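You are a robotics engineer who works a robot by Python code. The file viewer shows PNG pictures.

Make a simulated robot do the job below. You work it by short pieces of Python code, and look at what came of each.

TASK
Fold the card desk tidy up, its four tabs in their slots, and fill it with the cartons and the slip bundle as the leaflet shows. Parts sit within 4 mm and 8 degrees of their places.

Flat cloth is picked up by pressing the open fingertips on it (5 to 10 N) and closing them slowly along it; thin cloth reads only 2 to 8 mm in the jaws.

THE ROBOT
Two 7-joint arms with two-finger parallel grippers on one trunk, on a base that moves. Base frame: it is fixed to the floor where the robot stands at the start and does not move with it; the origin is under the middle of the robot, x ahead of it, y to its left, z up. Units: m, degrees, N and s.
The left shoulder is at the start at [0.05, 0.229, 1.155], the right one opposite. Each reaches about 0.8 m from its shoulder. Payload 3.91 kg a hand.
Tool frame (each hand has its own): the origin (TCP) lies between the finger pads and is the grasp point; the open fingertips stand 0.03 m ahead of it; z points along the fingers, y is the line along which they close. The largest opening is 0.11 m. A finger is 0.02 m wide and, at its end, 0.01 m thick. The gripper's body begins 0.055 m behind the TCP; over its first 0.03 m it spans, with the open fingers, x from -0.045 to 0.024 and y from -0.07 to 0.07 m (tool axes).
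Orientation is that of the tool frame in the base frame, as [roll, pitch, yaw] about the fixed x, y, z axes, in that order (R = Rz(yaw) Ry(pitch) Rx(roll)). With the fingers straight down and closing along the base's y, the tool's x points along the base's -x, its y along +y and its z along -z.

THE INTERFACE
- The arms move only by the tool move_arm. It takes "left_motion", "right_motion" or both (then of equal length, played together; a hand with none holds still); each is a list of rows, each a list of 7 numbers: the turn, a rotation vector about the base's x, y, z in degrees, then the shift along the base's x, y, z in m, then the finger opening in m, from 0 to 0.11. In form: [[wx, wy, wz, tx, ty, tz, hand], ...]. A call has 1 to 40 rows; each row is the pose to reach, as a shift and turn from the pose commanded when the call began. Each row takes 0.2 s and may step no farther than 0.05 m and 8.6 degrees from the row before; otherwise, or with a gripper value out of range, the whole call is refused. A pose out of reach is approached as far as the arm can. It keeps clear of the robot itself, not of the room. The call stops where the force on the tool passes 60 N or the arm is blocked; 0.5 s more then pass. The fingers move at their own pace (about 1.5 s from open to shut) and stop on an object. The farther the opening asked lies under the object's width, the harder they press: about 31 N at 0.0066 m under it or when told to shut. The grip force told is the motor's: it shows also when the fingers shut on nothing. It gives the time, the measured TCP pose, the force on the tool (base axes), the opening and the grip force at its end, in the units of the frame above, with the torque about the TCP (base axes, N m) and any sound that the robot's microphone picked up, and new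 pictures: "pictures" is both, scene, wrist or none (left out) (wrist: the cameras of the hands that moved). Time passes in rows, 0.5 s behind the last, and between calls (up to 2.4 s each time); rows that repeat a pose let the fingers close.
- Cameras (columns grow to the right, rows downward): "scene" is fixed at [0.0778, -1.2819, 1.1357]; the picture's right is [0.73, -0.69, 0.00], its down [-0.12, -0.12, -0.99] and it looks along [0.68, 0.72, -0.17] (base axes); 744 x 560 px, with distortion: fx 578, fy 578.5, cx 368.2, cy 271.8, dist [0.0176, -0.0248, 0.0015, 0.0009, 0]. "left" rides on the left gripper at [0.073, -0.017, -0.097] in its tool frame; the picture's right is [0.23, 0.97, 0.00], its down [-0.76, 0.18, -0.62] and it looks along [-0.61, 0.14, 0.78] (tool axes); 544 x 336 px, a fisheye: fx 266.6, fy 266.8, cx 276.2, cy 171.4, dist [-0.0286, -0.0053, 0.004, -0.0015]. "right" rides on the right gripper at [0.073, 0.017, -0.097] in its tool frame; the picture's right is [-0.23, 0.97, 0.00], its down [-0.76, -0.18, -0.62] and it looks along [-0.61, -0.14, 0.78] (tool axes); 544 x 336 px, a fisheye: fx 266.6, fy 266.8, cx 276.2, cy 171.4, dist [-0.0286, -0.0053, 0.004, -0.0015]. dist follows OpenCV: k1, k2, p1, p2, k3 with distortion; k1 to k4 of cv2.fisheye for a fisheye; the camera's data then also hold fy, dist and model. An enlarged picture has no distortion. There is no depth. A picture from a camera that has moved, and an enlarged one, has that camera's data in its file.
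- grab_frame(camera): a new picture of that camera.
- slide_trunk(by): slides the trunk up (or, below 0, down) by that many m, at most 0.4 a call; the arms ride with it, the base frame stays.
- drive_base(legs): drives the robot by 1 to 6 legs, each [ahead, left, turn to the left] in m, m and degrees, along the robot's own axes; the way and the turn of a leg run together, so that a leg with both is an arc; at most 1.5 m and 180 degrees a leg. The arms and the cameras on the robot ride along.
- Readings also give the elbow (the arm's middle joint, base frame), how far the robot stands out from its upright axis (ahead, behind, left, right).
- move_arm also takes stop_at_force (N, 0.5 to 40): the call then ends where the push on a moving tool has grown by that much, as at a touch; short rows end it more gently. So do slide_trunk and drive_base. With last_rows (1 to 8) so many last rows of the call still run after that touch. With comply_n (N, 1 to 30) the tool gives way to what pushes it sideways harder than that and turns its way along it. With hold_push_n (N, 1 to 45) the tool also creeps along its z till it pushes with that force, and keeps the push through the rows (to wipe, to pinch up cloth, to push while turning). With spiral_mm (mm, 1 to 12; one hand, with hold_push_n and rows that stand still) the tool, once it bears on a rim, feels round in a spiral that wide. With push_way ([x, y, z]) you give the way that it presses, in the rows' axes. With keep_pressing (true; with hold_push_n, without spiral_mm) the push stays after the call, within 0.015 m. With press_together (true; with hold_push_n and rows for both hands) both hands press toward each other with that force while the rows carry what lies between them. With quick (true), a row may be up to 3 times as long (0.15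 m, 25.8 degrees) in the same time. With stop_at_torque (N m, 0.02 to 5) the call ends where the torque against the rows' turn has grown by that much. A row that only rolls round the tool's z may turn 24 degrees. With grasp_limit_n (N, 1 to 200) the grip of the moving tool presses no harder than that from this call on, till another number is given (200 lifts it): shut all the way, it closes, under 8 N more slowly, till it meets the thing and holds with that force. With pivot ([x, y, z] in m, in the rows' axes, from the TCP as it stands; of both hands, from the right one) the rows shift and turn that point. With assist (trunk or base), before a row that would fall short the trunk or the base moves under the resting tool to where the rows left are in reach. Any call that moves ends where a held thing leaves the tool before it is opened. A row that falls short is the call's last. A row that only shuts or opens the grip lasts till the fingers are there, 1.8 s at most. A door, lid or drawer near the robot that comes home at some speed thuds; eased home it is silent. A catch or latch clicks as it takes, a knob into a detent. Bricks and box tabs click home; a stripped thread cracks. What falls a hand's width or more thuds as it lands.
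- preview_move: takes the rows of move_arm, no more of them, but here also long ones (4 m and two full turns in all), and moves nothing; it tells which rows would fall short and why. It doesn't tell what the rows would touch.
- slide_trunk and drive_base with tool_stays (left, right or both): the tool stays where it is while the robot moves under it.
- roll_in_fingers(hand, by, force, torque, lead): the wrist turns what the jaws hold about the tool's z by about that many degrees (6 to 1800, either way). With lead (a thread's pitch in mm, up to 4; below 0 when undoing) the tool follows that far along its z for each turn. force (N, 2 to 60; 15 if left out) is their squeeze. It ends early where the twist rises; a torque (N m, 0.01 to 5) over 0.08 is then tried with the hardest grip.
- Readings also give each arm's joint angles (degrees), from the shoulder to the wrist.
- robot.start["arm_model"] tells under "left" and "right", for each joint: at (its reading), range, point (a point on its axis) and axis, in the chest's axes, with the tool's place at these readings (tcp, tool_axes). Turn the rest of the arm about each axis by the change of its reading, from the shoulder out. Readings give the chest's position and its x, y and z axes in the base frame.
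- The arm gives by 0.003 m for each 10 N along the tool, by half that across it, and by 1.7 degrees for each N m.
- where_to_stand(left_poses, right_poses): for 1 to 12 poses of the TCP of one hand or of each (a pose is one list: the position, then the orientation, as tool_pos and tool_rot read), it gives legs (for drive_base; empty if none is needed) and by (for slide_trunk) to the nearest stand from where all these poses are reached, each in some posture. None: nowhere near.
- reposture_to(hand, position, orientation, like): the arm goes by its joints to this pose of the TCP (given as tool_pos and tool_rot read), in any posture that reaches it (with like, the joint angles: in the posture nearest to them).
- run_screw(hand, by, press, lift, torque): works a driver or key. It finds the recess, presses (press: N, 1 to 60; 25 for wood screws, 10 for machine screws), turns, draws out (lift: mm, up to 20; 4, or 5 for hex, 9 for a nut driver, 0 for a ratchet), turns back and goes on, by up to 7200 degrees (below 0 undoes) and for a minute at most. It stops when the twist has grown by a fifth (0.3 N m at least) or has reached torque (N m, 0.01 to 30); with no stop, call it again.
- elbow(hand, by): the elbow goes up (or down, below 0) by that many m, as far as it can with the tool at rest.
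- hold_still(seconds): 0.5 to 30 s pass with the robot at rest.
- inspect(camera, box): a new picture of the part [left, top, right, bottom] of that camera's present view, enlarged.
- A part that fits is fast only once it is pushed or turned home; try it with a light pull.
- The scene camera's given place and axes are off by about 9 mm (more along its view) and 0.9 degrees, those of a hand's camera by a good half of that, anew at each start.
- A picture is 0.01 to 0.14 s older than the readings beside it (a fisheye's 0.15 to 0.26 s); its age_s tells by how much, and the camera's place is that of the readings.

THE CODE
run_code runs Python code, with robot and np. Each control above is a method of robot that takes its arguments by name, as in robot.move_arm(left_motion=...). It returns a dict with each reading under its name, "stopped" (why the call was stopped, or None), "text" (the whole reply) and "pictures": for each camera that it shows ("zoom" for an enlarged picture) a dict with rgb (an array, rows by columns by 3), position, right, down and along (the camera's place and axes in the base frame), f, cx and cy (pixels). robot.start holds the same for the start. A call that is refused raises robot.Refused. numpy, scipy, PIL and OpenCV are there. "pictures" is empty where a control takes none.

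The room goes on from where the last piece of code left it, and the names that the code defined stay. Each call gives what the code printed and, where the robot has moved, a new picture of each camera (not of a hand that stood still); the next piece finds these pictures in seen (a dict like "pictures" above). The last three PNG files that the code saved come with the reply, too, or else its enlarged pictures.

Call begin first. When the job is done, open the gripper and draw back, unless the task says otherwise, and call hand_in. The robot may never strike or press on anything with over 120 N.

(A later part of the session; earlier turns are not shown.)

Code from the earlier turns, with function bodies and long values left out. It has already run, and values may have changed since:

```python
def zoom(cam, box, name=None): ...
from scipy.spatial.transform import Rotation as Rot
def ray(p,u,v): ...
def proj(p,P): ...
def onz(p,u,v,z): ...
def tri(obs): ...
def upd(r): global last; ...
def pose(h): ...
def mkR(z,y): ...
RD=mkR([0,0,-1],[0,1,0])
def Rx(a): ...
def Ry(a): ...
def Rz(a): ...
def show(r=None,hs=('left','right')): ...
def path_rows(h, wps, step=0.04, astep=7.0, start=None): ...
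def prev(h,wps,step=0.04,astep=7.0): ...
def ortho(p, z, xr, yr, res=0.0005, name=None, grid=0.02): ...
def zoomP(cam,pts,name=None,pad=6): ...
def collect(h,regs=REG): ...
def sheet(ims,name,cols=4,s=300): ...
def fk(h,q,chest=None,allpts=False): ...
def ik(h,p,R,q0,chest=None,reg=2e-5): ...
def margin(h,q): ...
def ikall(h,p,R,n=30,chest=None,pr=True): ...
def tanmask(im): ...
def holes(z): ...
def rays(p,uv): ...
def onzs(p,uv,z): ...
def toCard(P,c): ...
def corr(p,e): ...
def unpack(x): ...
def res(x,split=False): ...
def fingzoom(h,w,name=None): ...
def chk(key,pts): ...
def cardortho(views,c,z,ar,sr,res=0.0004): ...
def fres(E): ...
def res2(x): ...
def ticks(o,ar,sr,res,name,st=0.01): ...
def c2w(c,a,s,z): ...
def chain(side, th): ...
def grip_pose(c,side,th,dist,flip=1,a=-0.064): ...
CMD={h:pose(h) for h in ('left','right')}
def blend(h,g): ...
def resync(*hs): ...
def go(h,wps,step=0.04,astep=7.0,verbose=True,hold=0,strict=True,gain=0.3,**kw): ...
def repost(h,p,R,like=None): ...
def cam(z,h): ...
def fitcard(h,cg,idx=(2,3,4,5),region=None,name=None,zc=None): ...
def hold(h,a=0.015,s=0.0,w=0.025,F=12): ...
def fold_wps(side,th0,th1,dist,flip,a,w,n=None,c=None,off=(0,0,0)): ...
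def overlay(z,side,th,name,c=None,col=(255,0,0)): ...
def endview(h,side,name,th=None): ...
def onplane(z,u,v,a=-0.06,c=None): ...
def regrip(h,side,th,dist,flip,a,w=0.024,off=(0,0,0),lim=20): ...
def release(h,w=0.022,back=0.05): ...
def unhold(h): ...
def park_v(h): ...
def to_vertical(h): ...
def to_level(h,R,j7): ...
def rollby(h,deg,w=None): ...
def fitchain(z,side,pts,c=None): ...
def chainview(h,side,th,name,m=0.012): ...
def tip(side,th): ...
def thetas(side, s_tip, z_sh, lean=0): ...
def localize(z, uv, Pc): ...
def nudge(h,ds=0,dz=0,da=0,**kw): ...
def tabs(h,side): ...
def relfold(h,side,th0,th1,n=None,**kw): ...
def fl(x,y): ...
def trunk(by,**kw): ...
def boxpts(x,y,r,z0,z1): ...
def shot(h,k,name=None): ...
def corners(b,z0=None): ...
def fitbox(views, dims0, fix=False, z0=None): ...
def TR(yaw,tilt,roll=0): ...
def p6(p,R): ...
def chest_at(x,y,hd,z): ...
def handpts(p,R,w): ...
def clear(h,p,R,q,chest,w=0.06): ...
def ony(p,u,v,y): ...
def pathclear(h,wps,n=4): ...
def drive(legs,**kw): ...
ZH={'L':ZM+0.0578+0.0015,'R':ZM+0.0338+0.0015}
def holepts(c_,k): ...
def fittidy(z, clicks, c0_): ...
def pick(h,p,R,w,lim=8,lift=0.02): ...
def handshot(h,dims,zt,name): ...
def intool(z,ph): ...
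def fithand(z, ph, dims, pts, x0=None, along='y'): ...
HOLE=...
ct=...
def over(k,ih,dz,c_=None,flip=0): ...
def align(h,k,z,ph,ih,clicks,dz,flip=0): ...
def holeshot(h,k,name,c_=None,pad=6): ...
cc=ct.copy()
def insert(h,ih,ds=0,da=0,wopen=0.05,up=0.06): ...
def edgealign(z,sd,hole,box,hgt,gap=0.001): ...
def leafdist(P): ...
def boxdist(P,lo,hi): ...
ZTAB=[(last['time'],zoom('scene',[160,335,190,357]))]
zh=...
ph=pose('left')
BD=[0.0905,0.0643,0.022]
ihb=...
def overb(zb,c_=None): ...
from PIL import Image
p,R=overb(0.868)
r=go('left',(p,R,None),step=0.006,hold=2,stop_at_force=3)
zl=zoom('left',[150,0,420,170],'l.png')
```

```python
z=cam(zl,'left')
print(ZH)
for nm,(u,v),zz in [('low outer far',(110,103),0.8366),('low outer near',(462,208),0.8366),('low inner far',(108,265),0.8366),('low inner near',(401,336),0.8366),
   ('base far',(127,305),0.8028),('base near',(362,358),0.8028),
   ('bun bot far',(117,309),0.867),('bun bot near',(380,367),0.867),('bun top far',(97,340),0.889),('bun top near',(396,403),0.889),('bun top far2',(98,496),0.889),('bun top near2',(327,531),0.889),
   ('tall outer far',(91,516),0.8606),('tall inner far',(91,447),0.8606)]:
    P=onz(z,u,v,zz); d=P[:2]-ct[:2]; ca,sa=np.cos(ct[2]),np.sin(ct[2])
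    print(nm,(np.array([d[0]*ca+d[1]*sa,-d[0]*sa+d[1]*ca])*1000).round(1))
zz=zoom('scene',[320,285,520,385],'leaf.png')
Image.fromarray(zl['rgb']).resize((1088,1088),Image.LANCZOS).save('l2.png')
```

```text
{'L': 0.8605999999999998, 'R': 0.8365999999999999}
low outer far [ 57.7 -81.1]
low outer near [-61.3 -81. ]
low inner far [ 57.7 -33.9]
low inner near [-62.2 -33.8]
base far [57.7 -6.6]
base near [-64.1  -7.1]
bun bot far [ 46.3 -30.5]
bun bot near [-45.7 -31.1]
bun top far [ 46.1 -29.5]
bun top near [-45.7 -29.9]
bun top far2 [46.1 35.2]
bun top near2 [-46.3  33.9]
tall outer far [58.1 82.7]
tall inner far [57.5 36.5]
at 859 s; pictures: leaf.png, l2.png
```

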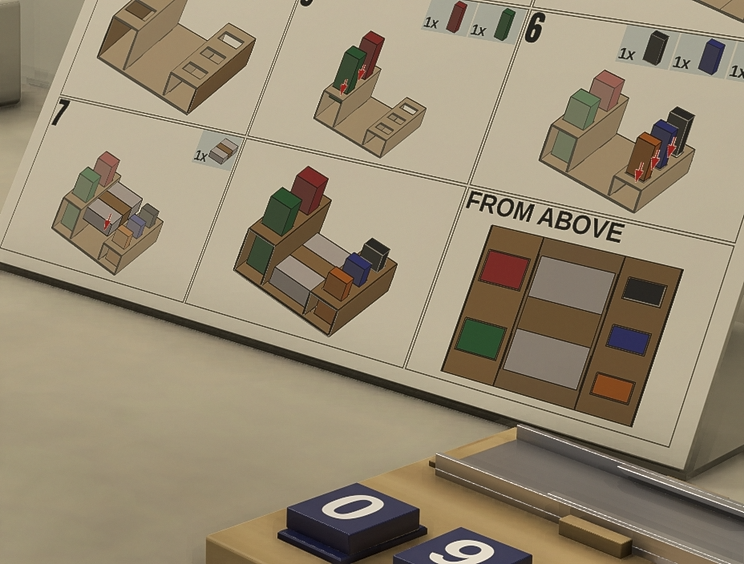

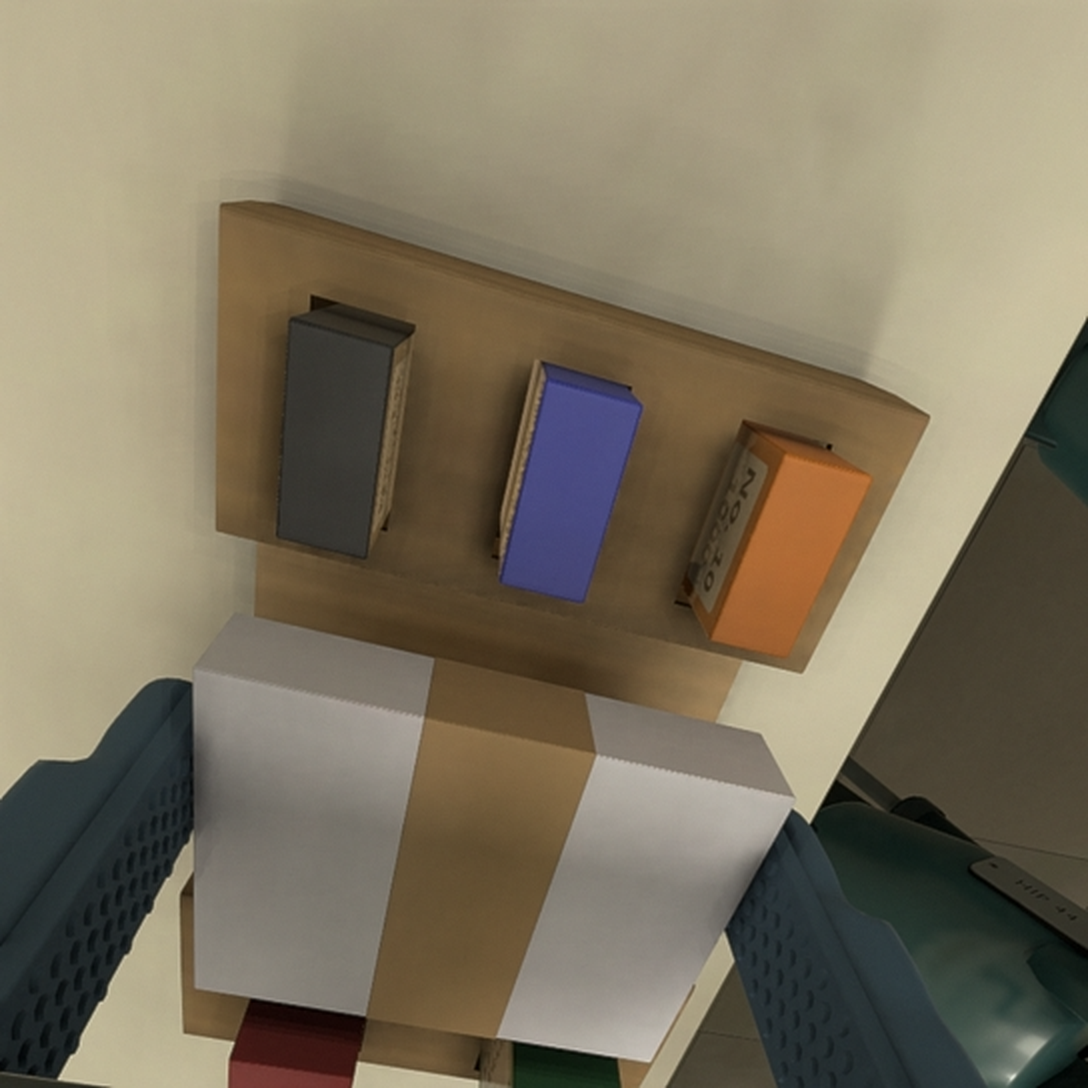

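```python
ct2=ct.copy(); ct2[:2]=c2w(ct,-0.002,0.0,0)[:2]
p,R=overb(0.868,ct2)
r=go('left',(p,R,None),step=0.002,hold=1,gain=0)
p,R=overb(0.828,ct2)
r=go('left',(p,R,None),step=0.002,hold=2,stop_at_force=2.5,gain=0)
zs=zoom('scene',[150,275,270,365],'s.png')
zl=zoom('left',[150,20,420,250],'l.png')
```

```text
t=859.1 stopped=None
 left p=[ 0.595  -0.3359  0.9073] rot=[-179.5    0.2  -88.7] F=[ 0.2  0.6 -1.1] M=[0.02 0.   0.01] w=0.0905 g=10.8 q=[  78    9  -93  101 -104   88    4]
 left joints allow a turn about the tool's z of: [170.0, -180.0] | stops so far: 1
   cmd [ 0.5959 -0.3375  0.9072] dev mm [-0.9  1.6  0.1]
t=863.9 stopped=None
 left p=[ 0.5968 -0.3361  0.8673] rot=[-179.5    0.3  -88.7] F=[-0.6  0.3 -0.8] M=[-0.01  0.03 -0.02] w=0.0905 g=11.3 q=[  74    8  -96   98 -107   84    3]
 left joints allow a turn about the tool's z of: [170.0, -190.0] | stops so far: 1
   cmd [ 0.5959 -0.3375  0.8672] dev mm [0.9 1.4 0.1]
at 864 s; pictures: scene, left, s.png, l.png
```

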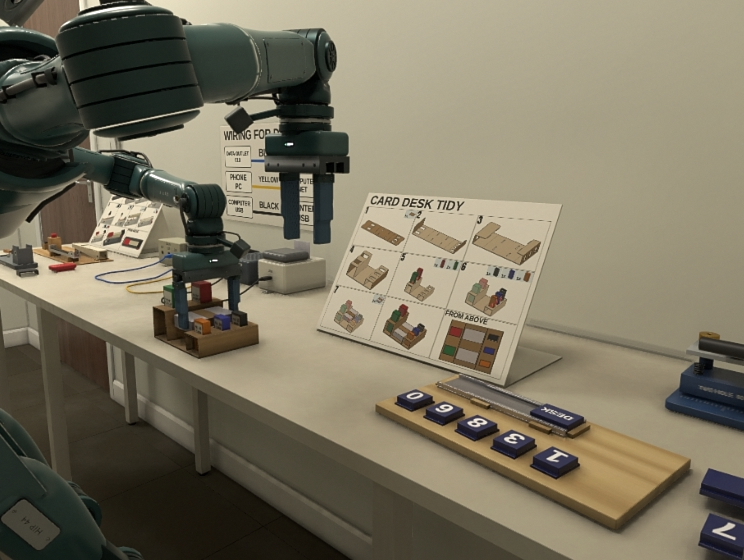

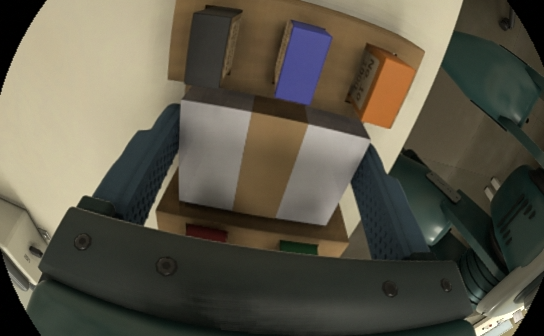

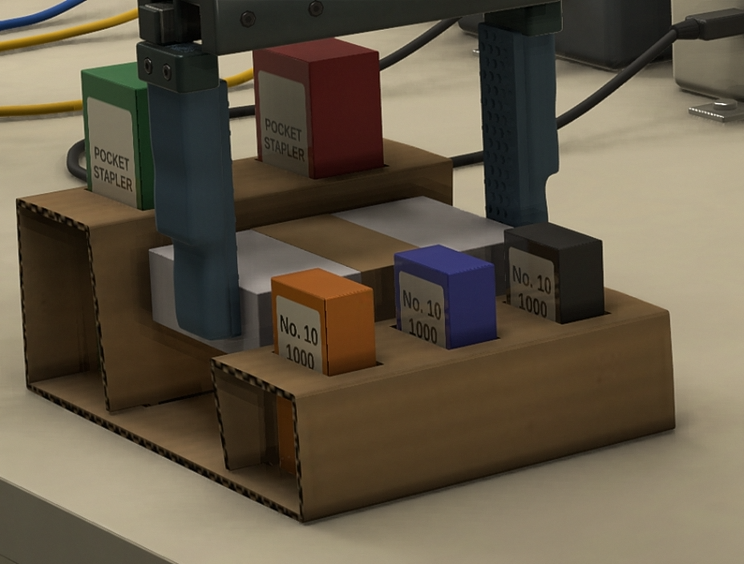

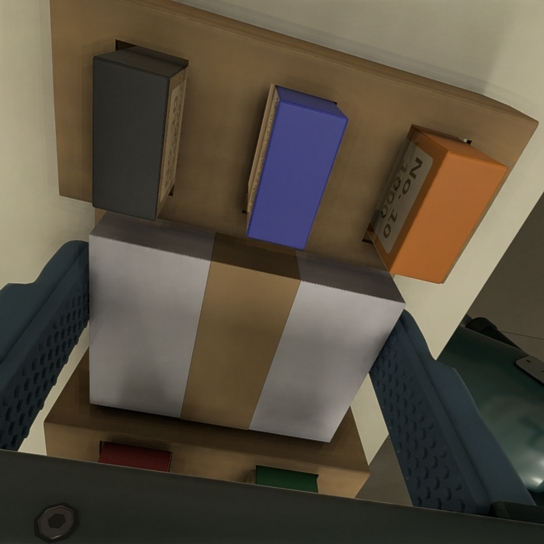

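```python
p,R=overb(0.806,ct2)
r=go('left',(p,R,None),step=0.002,hold=2,stop_at_force=2.5,gain=0)
if not r['stopped']:
    r=nudge('left',dz=-0.007,step=0.0005,hold=2,stop_at_force=2.5)
r=robot.hold_still(seconds=0.6); print(r['text'][:600])
zs=zoom('scene',[150,275,270,365],'s.png')
zl=zoom('left',[130,20,440,260],'l.png'); pl_=pose('left')
```

```text
t=866.7 stopped=None
 left p=[ 0.5969 -0.3364  0.846 ] rot=[-179.5    0.3  -88.7] F=[ 0.4 -0.1 -0.2] M=[-0.02  0.01  0.02] w=0.0905 g=11.2 q=[  72    8  -98   96 -109   82    2]
 left joints allow a turn about the tool's z of: [170.0, -200.0] | stops so far: 1
   cmd [ 0.5959 -0.3375  0.8452] dev mm [1.  1.1 0.8]
t=870.0 stopped=stopped in row 14 (left hand): the force on the tool changed by as much as was asked; the commanded pose now lies on the row's line, as far along as the tool got
 left p=[ 0.5962 -0.3368  0.8403] rot=[-179.6    0.2  -88.7] F=[0.1 0.1 0.4] M=[-0.05  0.04  0.03] w=0.0905 g=11.5 q=[  72    8  -98   96 -110   82    2]
 left joints allow a turn about the tool's z of: [170.0, -200.0] | stops so far: 1 | stopped in row 14 (left hand): the force on the tool changed by as much as was asked; the commanded pose now lies on the row's line, as far along as the tool got
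   cmd [ 0.5962 -0.3368  0.8403] dev mm [0. 0. 0.]
time: 870.6
left_tool_pos: [0.5962, -0.3368, 0.8403]
left_tool_rot: [-179.6, 0.2, -88.7]
left_ft_force: [-0.5, 0.1, 0.8]
left_mean force: [-0.26, -0.33, 0.27]
left_moment: [-0.03, 0.09, 0.01]
left_gripper_width: 0.0905
left_grasp_force: 11.1
left_joint angles: [71.7, 8.0, -98.2, 95.6, -109.7, 81.7, 1.8]
left_elbow: [0.5791, -0.0426, 1.0819]
right_tool_pos: [0.5423, -0.6988, 1.0598]
right_tool_rot: [-179.8, -0.2, -179.8]
right_ft_force: [0.1, -0.8, -0.4]
right_mean force: [0.35, 0.15, 0.07]
right_moment: [0.02, 0.01, 0.01]
right_gripper_width: 0.0503
right_grasp_force: 0.1
right_joint angles: [
at 871 s; pictures: scene, left, s.png, l.png
```

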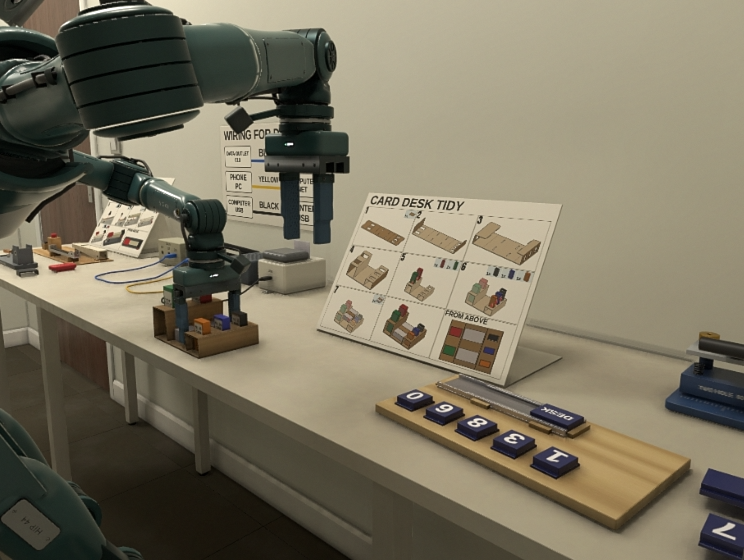

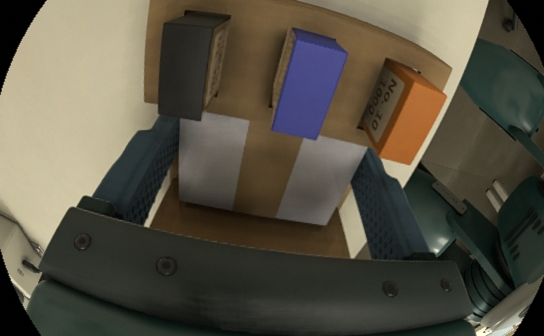

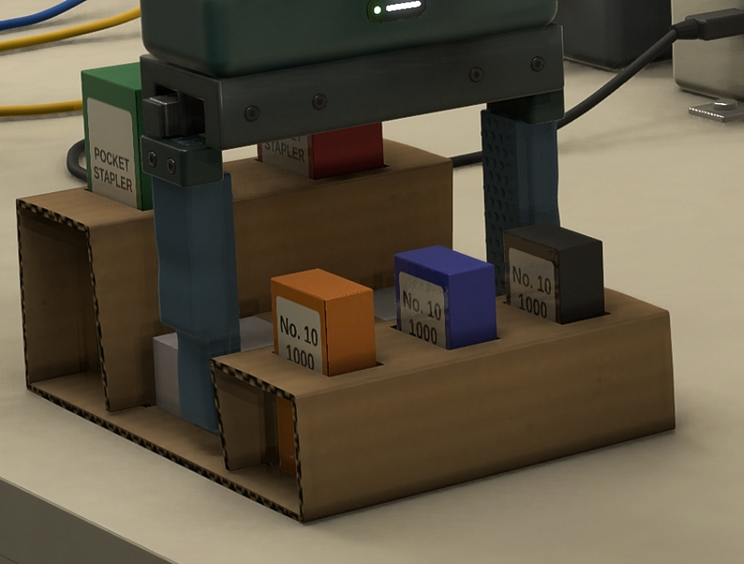

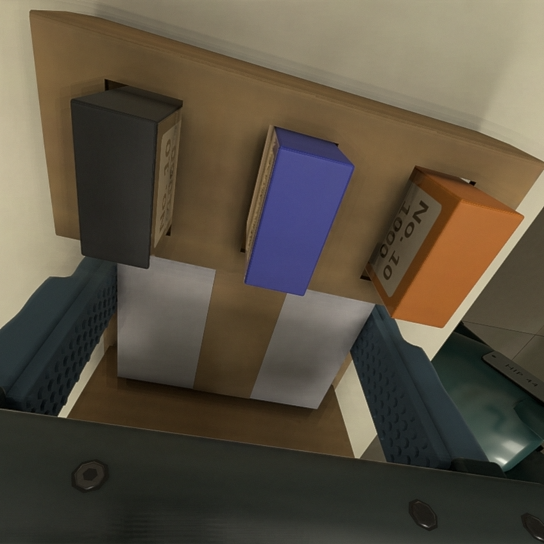

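```python
p,R=CMD['left']
r=go('left',(p,R,0.106),hold=4,gain=0)
r=go('left',(p+[0,0,0.03],R,0.106),step=0.003,stop_at_force=3,gain=0)
r=go('left',(p+[0,0,0.11],R,0.106),step=0.01,hold=2)
zs=zoom('scene',[150,275,270,365],'s.png')
```

```text
t=871.9 stopped=None
 left p=[ 0.5963 -0.3368  0.8403] rot=[-179.6    0.2  -88.7] F=[ 0.7 -0.6 -0.1] M=[-0.01 -0.02  0.  ] w=0.1054 g=0.0 q=[  72    8  -98   96 -110   82    2]
 left joints allow a turn about the tool's z of: [170.0, -200.0] | stops so far: 1
   cmd [ 0.5962 -0.3368  0.8403] dev mm [0.1 0.  0. ]
t=874.6 stopped=None
 left p=[ 0.5958 -0.3363  0.8704] rot=[-179.6    0.2  -88.7] F=[ 0.2 -0.1  0. ] M=[0.02 0.   0.02] w=0.1054 g=0.1 q=[  74    8  -96   98 -107   84    3]
 left joints allow a turn about the tool's z of: [170.0, -190.0] | stops so far: 1
   cmd [ 0.5962 -0.3368  0.8703] dev mm [-0.4  0.5  0.1]
t=876.7 stopped=None
 left p=[ 0.5961 -0.3374  0.9503] rot=[-179.6    0.2  -88.7] F=[ 0.5 -0.7 -0.5] M=[ 0.   -0.01 -0.01] w=0.1054 g=0.0 q=[ 81   9 -89 102 -99  92   5]
 left joints allow a turn about the tool's z of: [170.0, -170.0] | stops so far: 1
   cmd [ 0.5962 -0.337   0.9503] dev mm [-0.1 -0.4  0. ]
at 877 s; pictures: scene, left, s.png
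```

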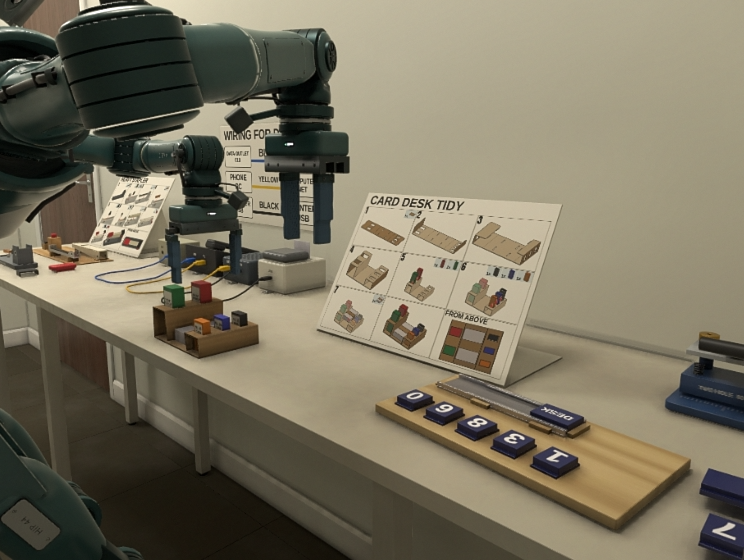

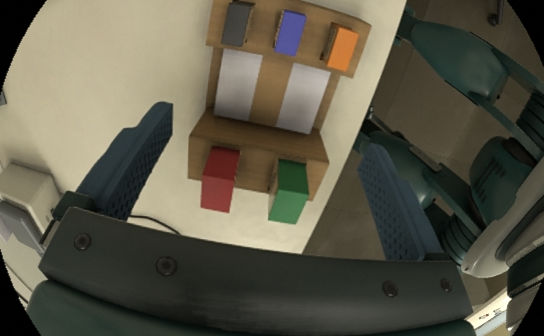

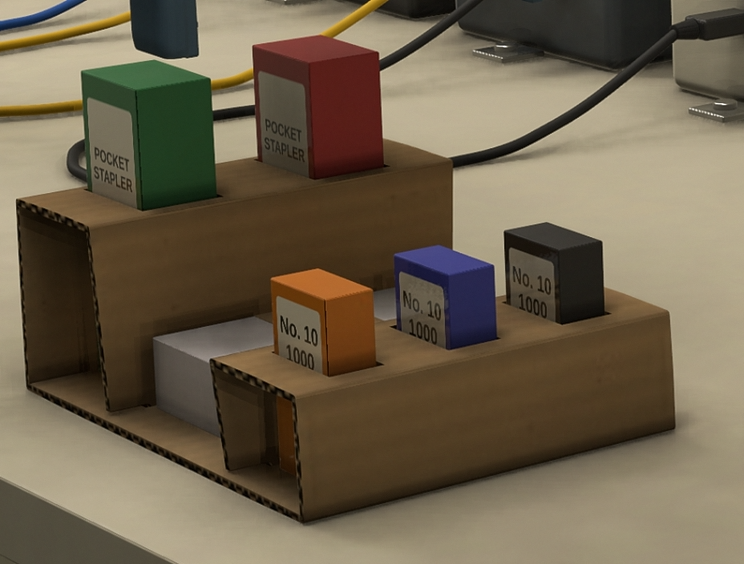

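```python
R0=CMD['left'][1]
R=R0*Rot.from_euler('y',22,degrees=True)
print('look',R.apply([-0.61,0.14,0.78]))
camp=np.array([ct2[0],ct2[1],1.085])
p=camp-R.apply([0.073,-0.017,-0.097])
print(p)
print(prev('left',(p,R,0.106)))
```

```text
look [-0.1396  0.2736 -0.9517]
[ 0.5786 -0.2907  0.9677]
every row is in reach
{'stopped': None, 'text': 'every row is in reach', 'every row is in reach': '', 'pictures': {}}
at 877 s; pictures: scene
```

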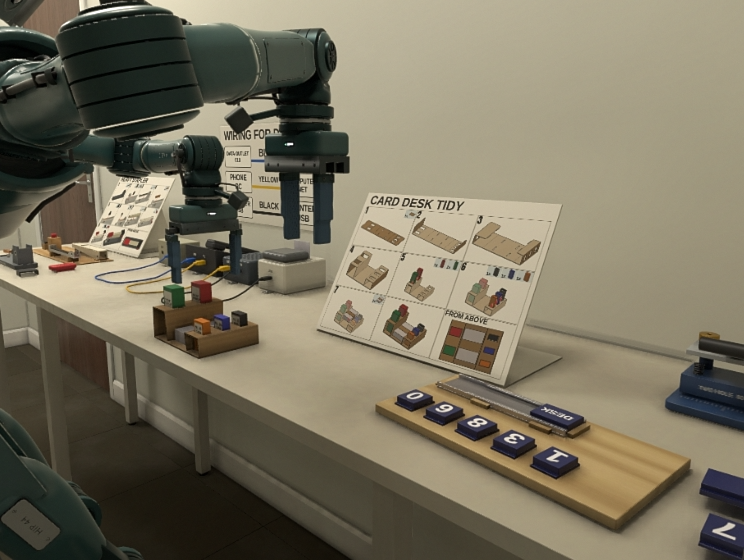

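```python
p0=CMD['left'][0]
r=go('left',[(p0+[0,0,0.025],R0,0.106),(p,R,0.106)],step=0.02,astep=5,hold=3)
pts=[c2w(ct2,a,s,z) for a in(-0.065,0.065) for s in(-0.09,0.09) for z in (0.80,0.88)]
zt=zoomP('left',pts,'top.png',pad=2)
Image.fromarray(zt['rgb']).resize((zt['rgb'].shape[1]*2,zt['rgb'].shape[0]*2),Image.LANCZOS).save('top.png')
```

```text
t=878.8 stopped=None
 left p=[ 0.5783 -0.2911  0.9686] rot=[-179.1  -21.9  -89. ] F=[0.7 0.7 0.4] M=[0. 0. 0.] w=0.1054 g=0.0 q=[  74   31  -81  122 -102   76    1]
 left joints allow a turn about the tool's z of: [170.0, -190.0] | stops so far: 1
   cmd [ 0.5785 -0.2908  0.968 ] dev mm [-0.2 -0.3  0.6]
at 879 s; pictures: scene, left, top.png
```

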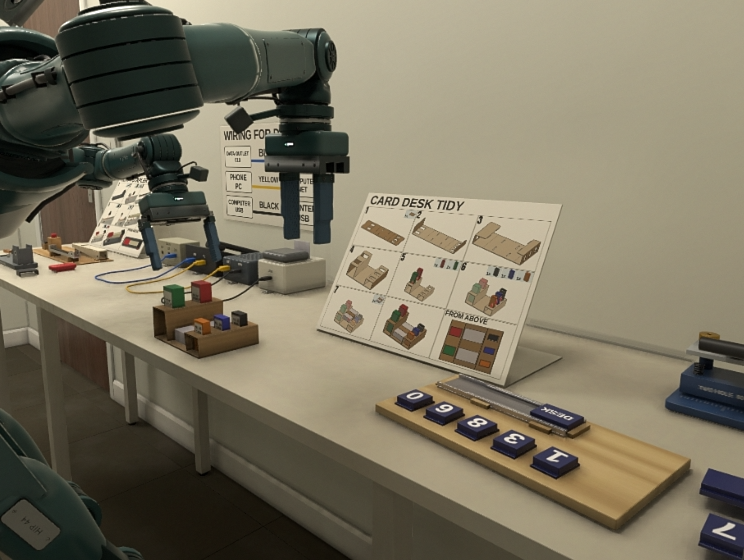

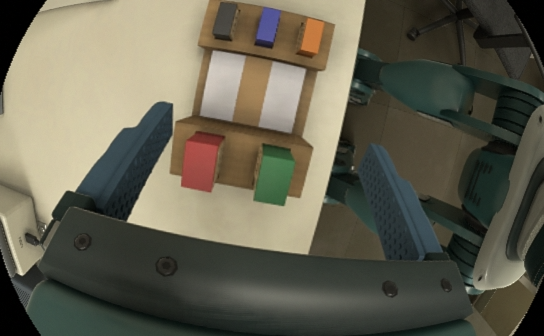

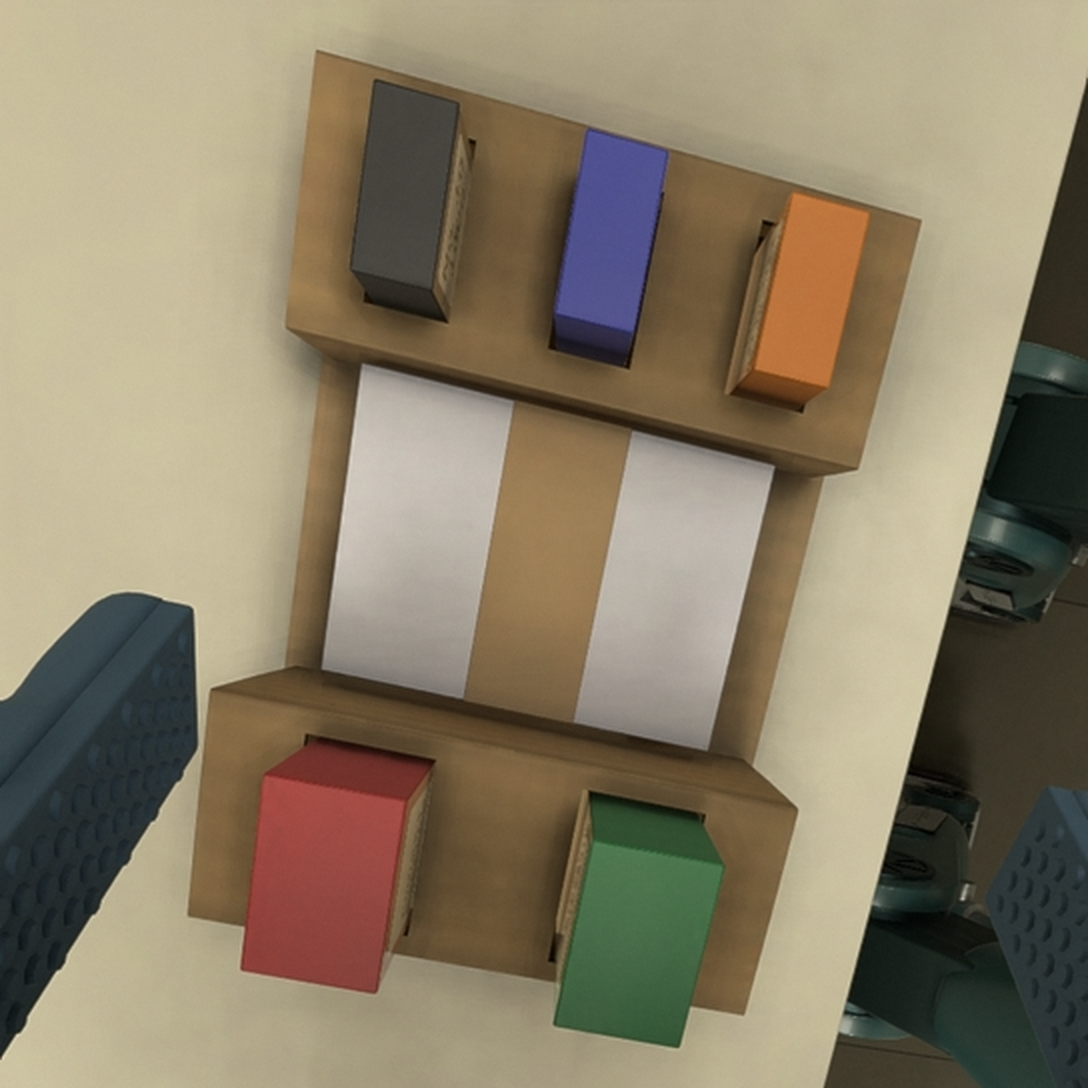

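```python
z=cam(zt,'left')
def M(u,v,zz):
    P=onz(z,(u+.5)/2-.5,(v+.5)/2-.5,zz); d=P[:2]-ct2[:2]; ca,sa=np.cos(ct[2]),np.sin(ct[2])
    return np.array([d[0]*ca+d[1]*sa,-d[0]*sa+d[1]*ca])*1000
G={'base':([(322,356),(824,476),(754,765),(287,668)],0.8028),
'low top':([(317,50),(922,219),(859,469),(286,327)],0.8366),
'tall top':([(211,688),(798,806),(745,1015),(189,915)],0.8606),
'bundle':([(362,364),(774,465),(709,749),(322,668)],0.8248),
'black':([(374,79),(459,102),(433,290),(351,269)],0.8578),
'blue':([(587,128),(668,151),(633,334),(553,315)],0.8578),
'orange':([(791,193),(869,211),(828,390),(749,370)],0.8578),
'red':([(265,775),(406,800),(377,993),(241,969)],0.897),
'green':([(592,840),(723,867),(680,1047),(554,1024)],0.897)}
for k,(uv,zz) in G.items():
    Q=np.array([M(u,v,zz) for u,v in uv]); e=(Q[0]-Q[1]+Q[3]-Q[2])/2; f=(Q[3]-Q[0]+Q[2]-Q[1])/2
    print(k,'centre',Q.mean(0).round(1),'size',np.linalg.norm(e).round(1),np.linalg.norm(f).round(1),'yaw',np.degrees(np.arctan2(-f[0],f[1])).round(1), Q.round(1).tolist())
print(HOLE)
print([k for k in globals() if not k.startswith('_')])
```

```text
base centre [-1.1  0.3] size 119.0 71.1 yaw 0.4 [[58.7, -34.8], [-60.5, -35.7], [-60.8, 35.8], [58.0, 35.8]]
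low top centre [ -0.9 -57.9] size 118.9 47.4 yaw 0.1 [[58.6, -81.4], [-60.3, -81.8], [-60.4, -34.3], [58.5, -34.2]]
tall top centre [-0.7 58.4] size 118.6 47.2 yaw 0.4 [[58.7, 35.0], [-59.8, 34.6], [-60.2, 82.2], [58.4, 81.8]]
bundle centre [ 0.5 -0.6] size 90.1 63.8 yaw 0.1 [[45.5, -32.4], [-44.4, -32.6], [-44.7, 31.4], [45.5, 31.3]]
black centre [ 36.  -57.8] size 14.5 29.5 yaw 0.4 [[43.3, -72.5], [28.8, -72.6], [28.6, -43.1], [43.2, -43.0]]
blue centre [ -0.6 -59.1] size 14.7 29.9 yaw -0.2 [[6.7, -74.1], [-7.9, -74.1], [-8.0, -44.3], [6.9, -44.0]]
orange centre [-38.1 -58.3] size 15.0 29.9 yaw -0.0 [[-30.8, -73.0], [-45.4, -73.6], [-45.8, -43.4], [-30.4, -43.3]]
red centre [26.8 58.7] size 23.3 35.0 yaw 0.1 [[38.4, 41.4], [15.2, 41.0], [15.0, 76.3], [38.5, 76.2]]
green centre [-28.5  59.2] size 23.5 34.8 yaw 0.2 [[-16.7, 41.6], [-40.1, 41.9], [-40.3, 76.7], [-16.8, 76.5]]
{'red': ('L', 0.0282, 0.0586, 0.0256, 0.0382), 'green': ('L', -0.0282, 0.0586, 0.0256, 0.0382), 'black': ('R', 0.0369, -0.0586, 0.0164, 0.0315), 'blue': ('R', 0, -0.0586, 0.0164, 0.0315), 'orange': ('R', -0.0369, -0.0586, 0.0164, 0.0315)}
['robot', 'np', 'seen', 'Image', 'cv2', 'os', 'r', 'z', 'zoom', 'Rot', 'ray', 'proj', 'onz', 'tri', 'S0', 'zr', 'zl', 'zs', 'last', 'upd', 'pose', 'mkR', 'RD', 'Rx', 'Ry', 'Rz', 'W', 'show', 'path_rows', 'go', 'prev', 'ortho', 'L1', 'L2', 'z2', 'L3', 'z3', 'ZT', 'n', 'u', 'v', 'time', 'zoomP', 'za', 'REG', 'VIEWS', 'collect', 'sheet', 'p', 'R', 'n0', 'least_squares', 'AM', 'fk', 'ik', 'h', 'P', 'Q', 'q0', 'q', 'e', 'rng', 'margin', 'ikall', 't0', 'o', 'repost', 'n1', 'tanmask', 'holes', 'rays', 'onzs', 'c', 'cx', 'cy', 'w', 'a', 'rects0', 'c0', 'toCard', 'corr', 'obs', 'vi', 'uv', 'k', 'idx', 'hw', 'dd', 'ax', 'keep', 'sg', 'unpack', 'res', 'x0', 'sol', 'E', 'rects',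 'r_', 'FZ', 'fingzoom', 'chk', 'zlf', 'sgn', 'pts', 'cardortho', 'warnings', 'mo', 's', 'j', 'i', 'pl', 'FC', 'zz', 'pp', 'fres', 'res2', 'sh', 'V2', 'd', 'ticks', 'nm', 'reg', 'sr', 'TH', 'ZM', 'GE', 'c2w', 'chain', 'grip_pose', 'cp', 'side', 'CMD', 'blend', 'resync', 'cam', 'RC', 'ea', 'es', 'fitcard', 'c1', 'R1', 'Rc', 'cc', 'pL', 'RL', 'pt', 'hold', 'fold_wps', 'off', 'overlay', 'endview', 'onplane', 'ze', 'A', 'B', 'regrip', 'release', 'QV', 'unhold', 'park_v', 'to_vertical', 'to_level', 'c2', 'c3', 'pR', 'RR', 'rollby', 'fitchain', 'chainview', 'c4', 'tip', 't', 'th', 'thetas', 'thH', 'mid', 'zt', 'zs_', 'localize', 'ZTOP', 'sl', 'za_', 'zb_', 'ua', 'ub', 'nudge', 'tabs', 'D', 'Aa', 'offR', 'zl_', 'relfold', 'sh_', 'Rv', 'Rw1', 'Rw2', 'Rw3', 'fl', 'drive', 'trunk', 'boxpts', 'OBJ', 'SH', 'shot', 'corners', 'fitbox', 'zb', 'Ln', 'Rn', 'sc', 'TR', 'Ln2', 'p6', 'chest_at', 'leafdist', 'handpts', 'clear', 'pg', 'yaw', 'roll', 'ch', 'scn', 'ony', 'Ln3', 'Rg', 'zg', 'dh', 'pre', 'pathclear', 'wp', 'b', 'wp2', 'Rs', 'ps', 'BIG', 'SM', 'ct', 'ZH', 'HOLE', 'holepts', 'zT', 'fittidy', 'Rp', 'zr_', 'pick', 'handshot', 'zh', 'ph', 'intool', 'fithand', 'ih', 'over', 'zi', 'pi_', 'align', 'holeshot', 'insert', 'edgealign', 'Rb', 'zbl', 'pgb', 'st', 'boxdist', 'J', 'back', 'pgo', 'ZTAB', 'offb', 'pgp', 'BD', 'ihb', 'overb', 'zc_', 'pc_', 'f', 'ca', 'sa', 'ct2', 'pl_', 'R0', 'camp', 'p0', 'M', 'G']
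at 879 s; pictures: none, as the robot has not moved
```

```python
zn=zoom('scene',[160,335,190,357])
print(type(ZTAB))
A_=ZTAB['rgb'] if isinstance(ZTAB,dict) else ZTAB
Image.fromarray(np.hstack([A_,zn['rgb']])).save('cmp.png')
zn2=zoom('scene',[178,328,212,362],'low.png')
```

```text
<class 'list'>
Traceback (most recent call last):
  File "code146", line 4, in <module>
    Image.fromarray(np.hstack([A_,zn['rgb']])).save('cmp.png')
                    ~~~~~~~~~^^^^^^^^^^^^^^^^
ValueError: all the input arrays must have same number of dimensions, but the array at index 0 has 2 dimension(s) and the array at index 1 has 3 dimension(s)
at 879 s; pictures: 859_zoom.png
```

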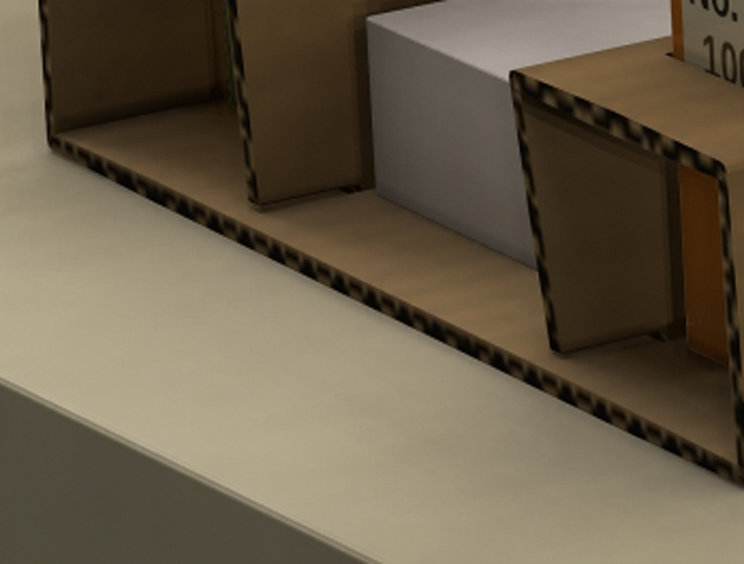

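```python
print(len(ZTAB),[type(x) for x in ZTAB])
def rgb_(x):
    if isinstance(x,dict): return x['rgb']
    if isinstance(x,(tuple,list)):
        for y in x:
            if isinstance(y,dict): return y['rgb']
            if isinstance(y,np.ndarray) and y.ndim==3: return y
    return x
ims=[rgb_(x) for x in ZTAB]+[zn['rgb']]
rowsI=[np.hstack([im[140:260,200:420],im[290:410,510:730]]) for im in ims]
I=np.vstack(rowsI).astype(float); I=(255*(I/255)**0.7).astype(np.uint8)
Image.fromarray(I).resize((I.shape[1]*3,I.shape[0]*3),Image.BICUBIC).save('cmp.png')
```

```text
1 [<class 'tuple'>]
at 879 s; pictures: cmp.png
```

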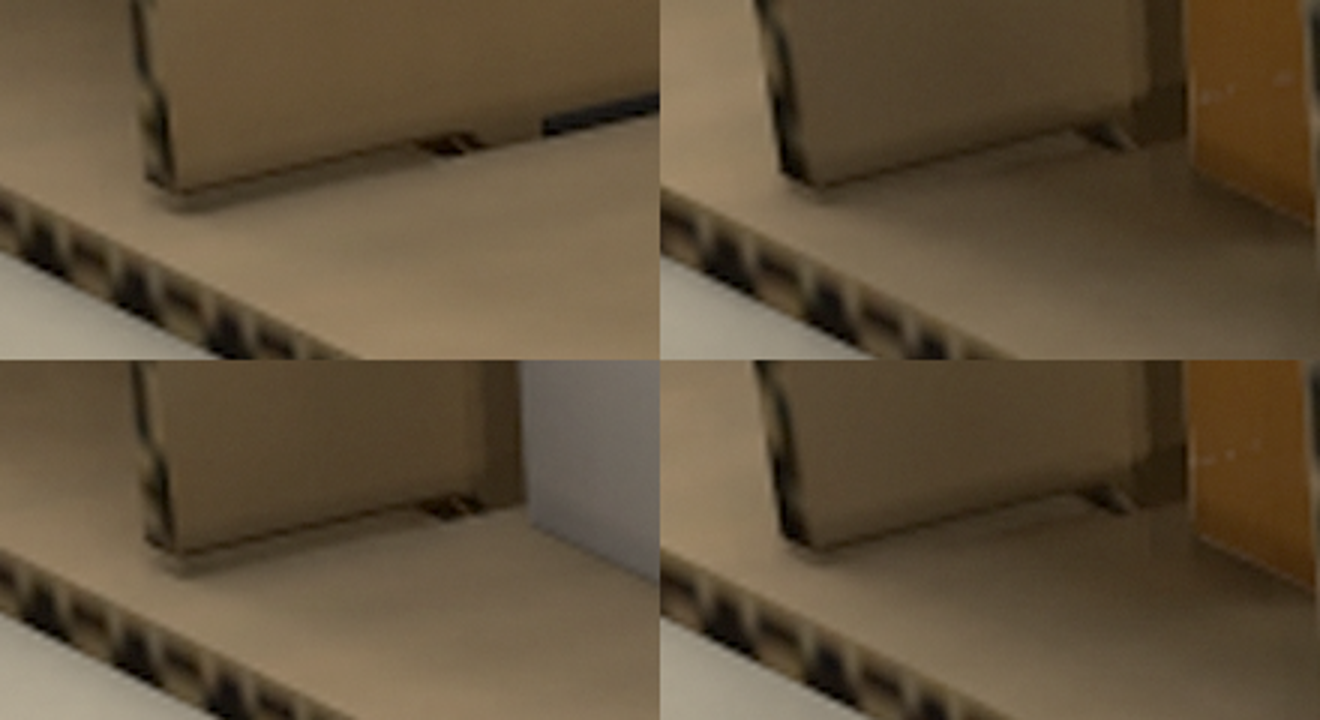

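```python
ct3=ct2.copy(); ct3[:2]=c2w(ct2,-0.0008,0.0003,0)[:2]; ct3[2]+=np.radians(0.2)
Rv_=Rz(np.degrees(ct3[2])+90)*RD
pA=c2w(ct3,0,0.036,0.8606+0.03)
r=go('left',[(pA+[0,0,0.07],Rv_,0.096)],step=0.02,astep=5,hold=2)
r=go('left',[(pA+[0,0,0.008],Rv_,0.096)],step=0.004,hold=2,stop_at_force=3)
zs=zoom('scene',[140,265,270,365],'s.png')
```

```text
t=880.4 stopped=None
 left p=[ 0.5928 -0.2861  0.9604] rot=[-179.8    0.   -88.7] F=[ 0.2  0.2 -0.5] M=[ 0.   -0.01 -0.01] w=0.0969 g=0.1 q=[ 82  19 -87 111 -98  93   3]
 left joints allow a turn about the tool's z of: [170.0, -170.0] | stops so far: 1
   cmd [ 0.5936 -0.2859  0.9605] dev mm [-0.8 -0.2 -0.1]
t=884.2 stopped=None
 left p=[ 0.5937 -0.2856  0.899 ] rot=[-179.8    0.   -88.7] F=[ 0.2 -0.4 -0.7] M=[ 0.03  0.01 -0.04] w=0.0969 g=0.1 q=[  76   18  -93  108 -105   88    2]
 left joints allow a turn about the tool's z of: [170.0, -180.0] | stops so far: 1
   cmd [ 0.5938 -0.2857  0.8987] dev mm [-0.1  0.1  0.3]
at 884 s; pictures: scene, left, s.png
```

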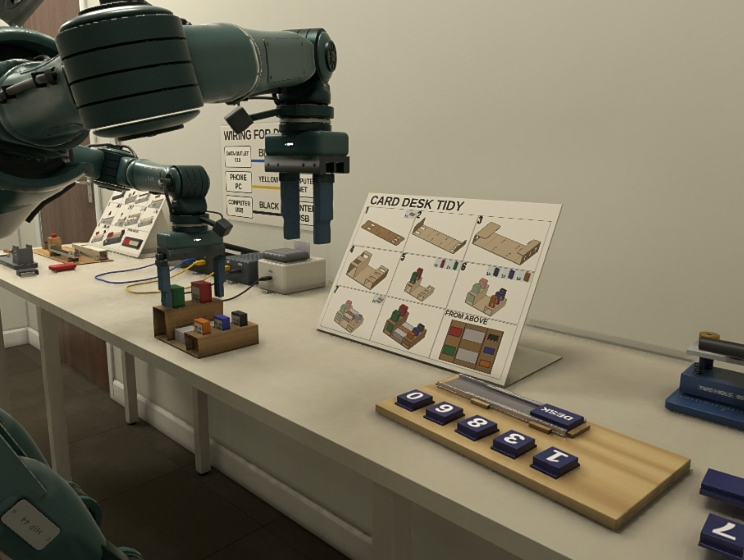

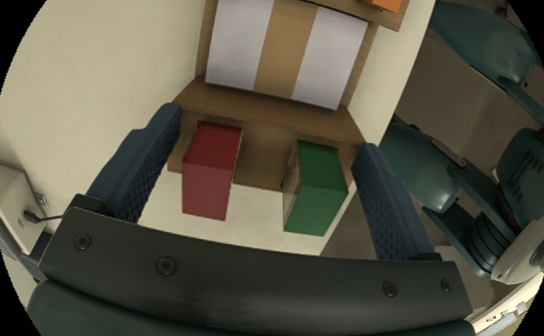

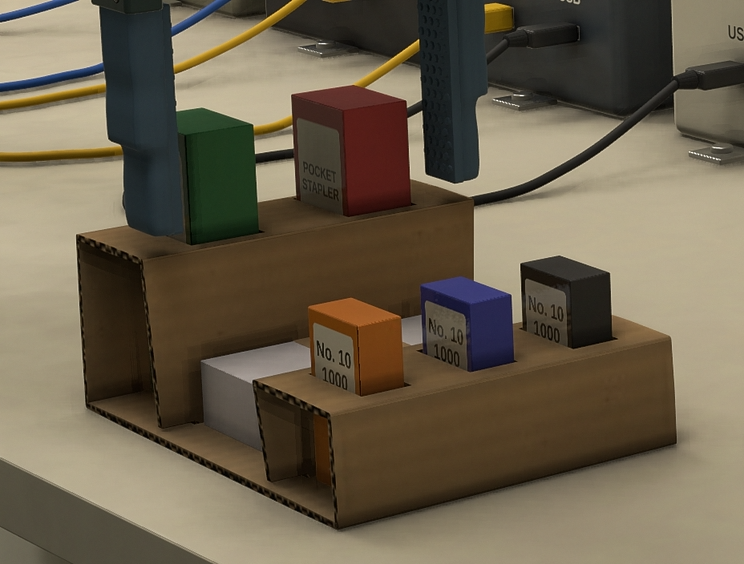

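```python
def snd(r):
    return [l for l in r['text'].split('\n') if 'sound' in l.lower() or 'click' in l.lower()]
FT=[zoom('scene',[160,335,190,357])['rgb']]
r=nudge('left',dz=-0.012,step=0.0005,hold=1,stop_at_force=2); print(snd(r))
for i in range(8):
    r=nudge('left',dz=-0.0007,step=0.0004,hold=3,verbose=False,stop_at_force=10)
    F=r.get('left_mean force',r['left_ft_force']); print(r['left_tool_pos'],F,snd(r),r['stopped'])
    if F[2]>7.5: break
FT.append(zoom('scene',[160,335,190,357])['rgb'])
def cmpimg(ims,name='cmp.png'):
    I=np.vstack([np.hstack([im[150:240,200:420],im[300:390,510:730]]) for im in ims]).astype(float); I=(255*(I/255)**0.7).astype(np.uint8)
    Image.fromarray(I).resize((I.shape[1]*3,I.shape[0]*3),Image.BICUBIC).save(name)
cmpimg(FT)
```

```text
t=888.3 stopped=stopped in row 18 (left hand): the force on the tool changed by as much as was asked; the commanded pose now lies on the row's line, as far along as the tool got
 left p=[ 0.5941 -0.2852  0.8918] rot=[-179.9    0.   -88.7] F=[ 0.3 -0.9  0.2] M=[ 0.03  0.02 -0.01] w=0.0966 g=0.1 q=[  75   18  -93  108 -106   87    2]
 left joints allow a turn about the tool's z of: [170.0, -180.0] | stops so far: 1 | stopped in row 18 (left hand): the force on the tool changed by as much as was asked; the commanded pose now lies on the row's line, as far along as the tool got
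   cmd [ 0.5941 -0.2852  0.8918] dev mm [0. 0. 0.]
[]
[0.5941, -0.2853, 0.8916] [0.12, -0.05, 2.41] [] None
[0.5941, -0.2853, 0.8916] [0.72, -0.17, 2.89] [] None
[0.594, -0.2855, 0.8913] [0.58, -0.45, 4.67] [] None
[0.5939, -0.2854, 0.8913] [1.81, -1.15, 4.75] [] None
[0.5941, -0.2869, 0.8912] [2.08, -1.65, 6.71] [] None
[0.5941, -0.2871, 0.8911] [2.31, -1.4, 6.73] [] None
[0.5941, -0.2874, 0.8909] [2.16, -1.21, 8.56] [] None
at 897 s; pictures: scene, left, cmp.png
```

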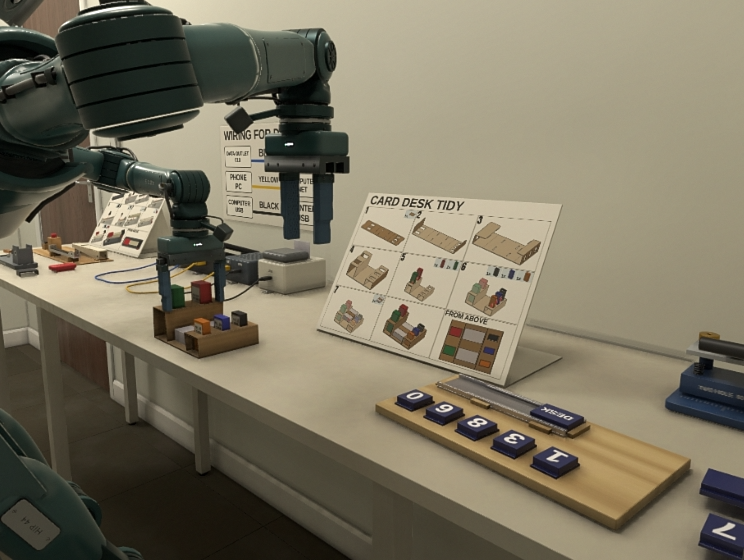

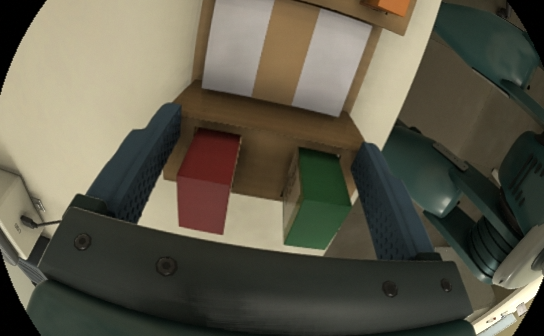

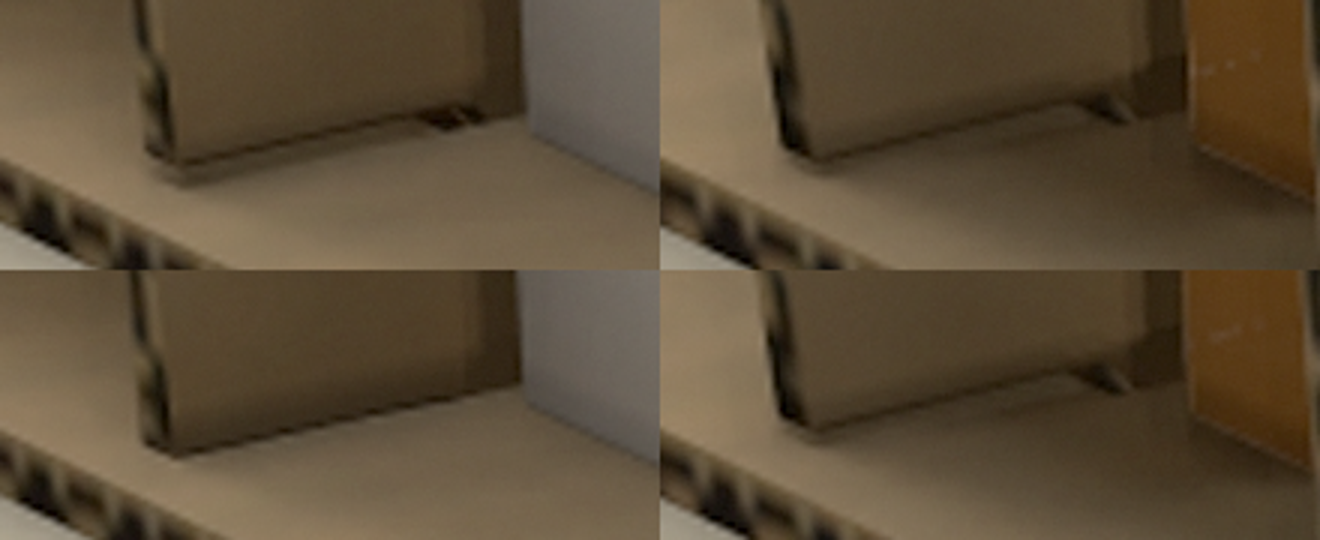

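```python
r=nudge('left',dz=0.010,step=0.0005,hold=2); print(snd(r))
FT.append(zoom('scene',[160,335,190,357])['rgb'])
r=robot.hold_still(seconds=8); print(snd(r))
FT.append(zoom('scene',[160,335,190,357])['rgb'])
cmpimg(FT)
zs=zoom('scene',[140,265,270,365],'s.png')
```

```text
t=901.3 stopped=None
 left p=[ 0.5946 -0.2853  0.8952] rot=[-179.7    0.   -88.7] F=[ 0.   0.2 -0.1] M=[ 0.02 -0.02 -0.01] w=0.0967 g=0.0 q=[  76   18  -93  108 -106   87    2]
 left joints allow a turn about the tool's z of: [170.0, -180.0] | stops so far: 1
   cmd [ 0.5941 -0.2852  0.8969] dev mm [ 0.5 -0.1 -1.7]
[]
[]
at 909 s; pictures: scene, left, cmp.png, s.png
```

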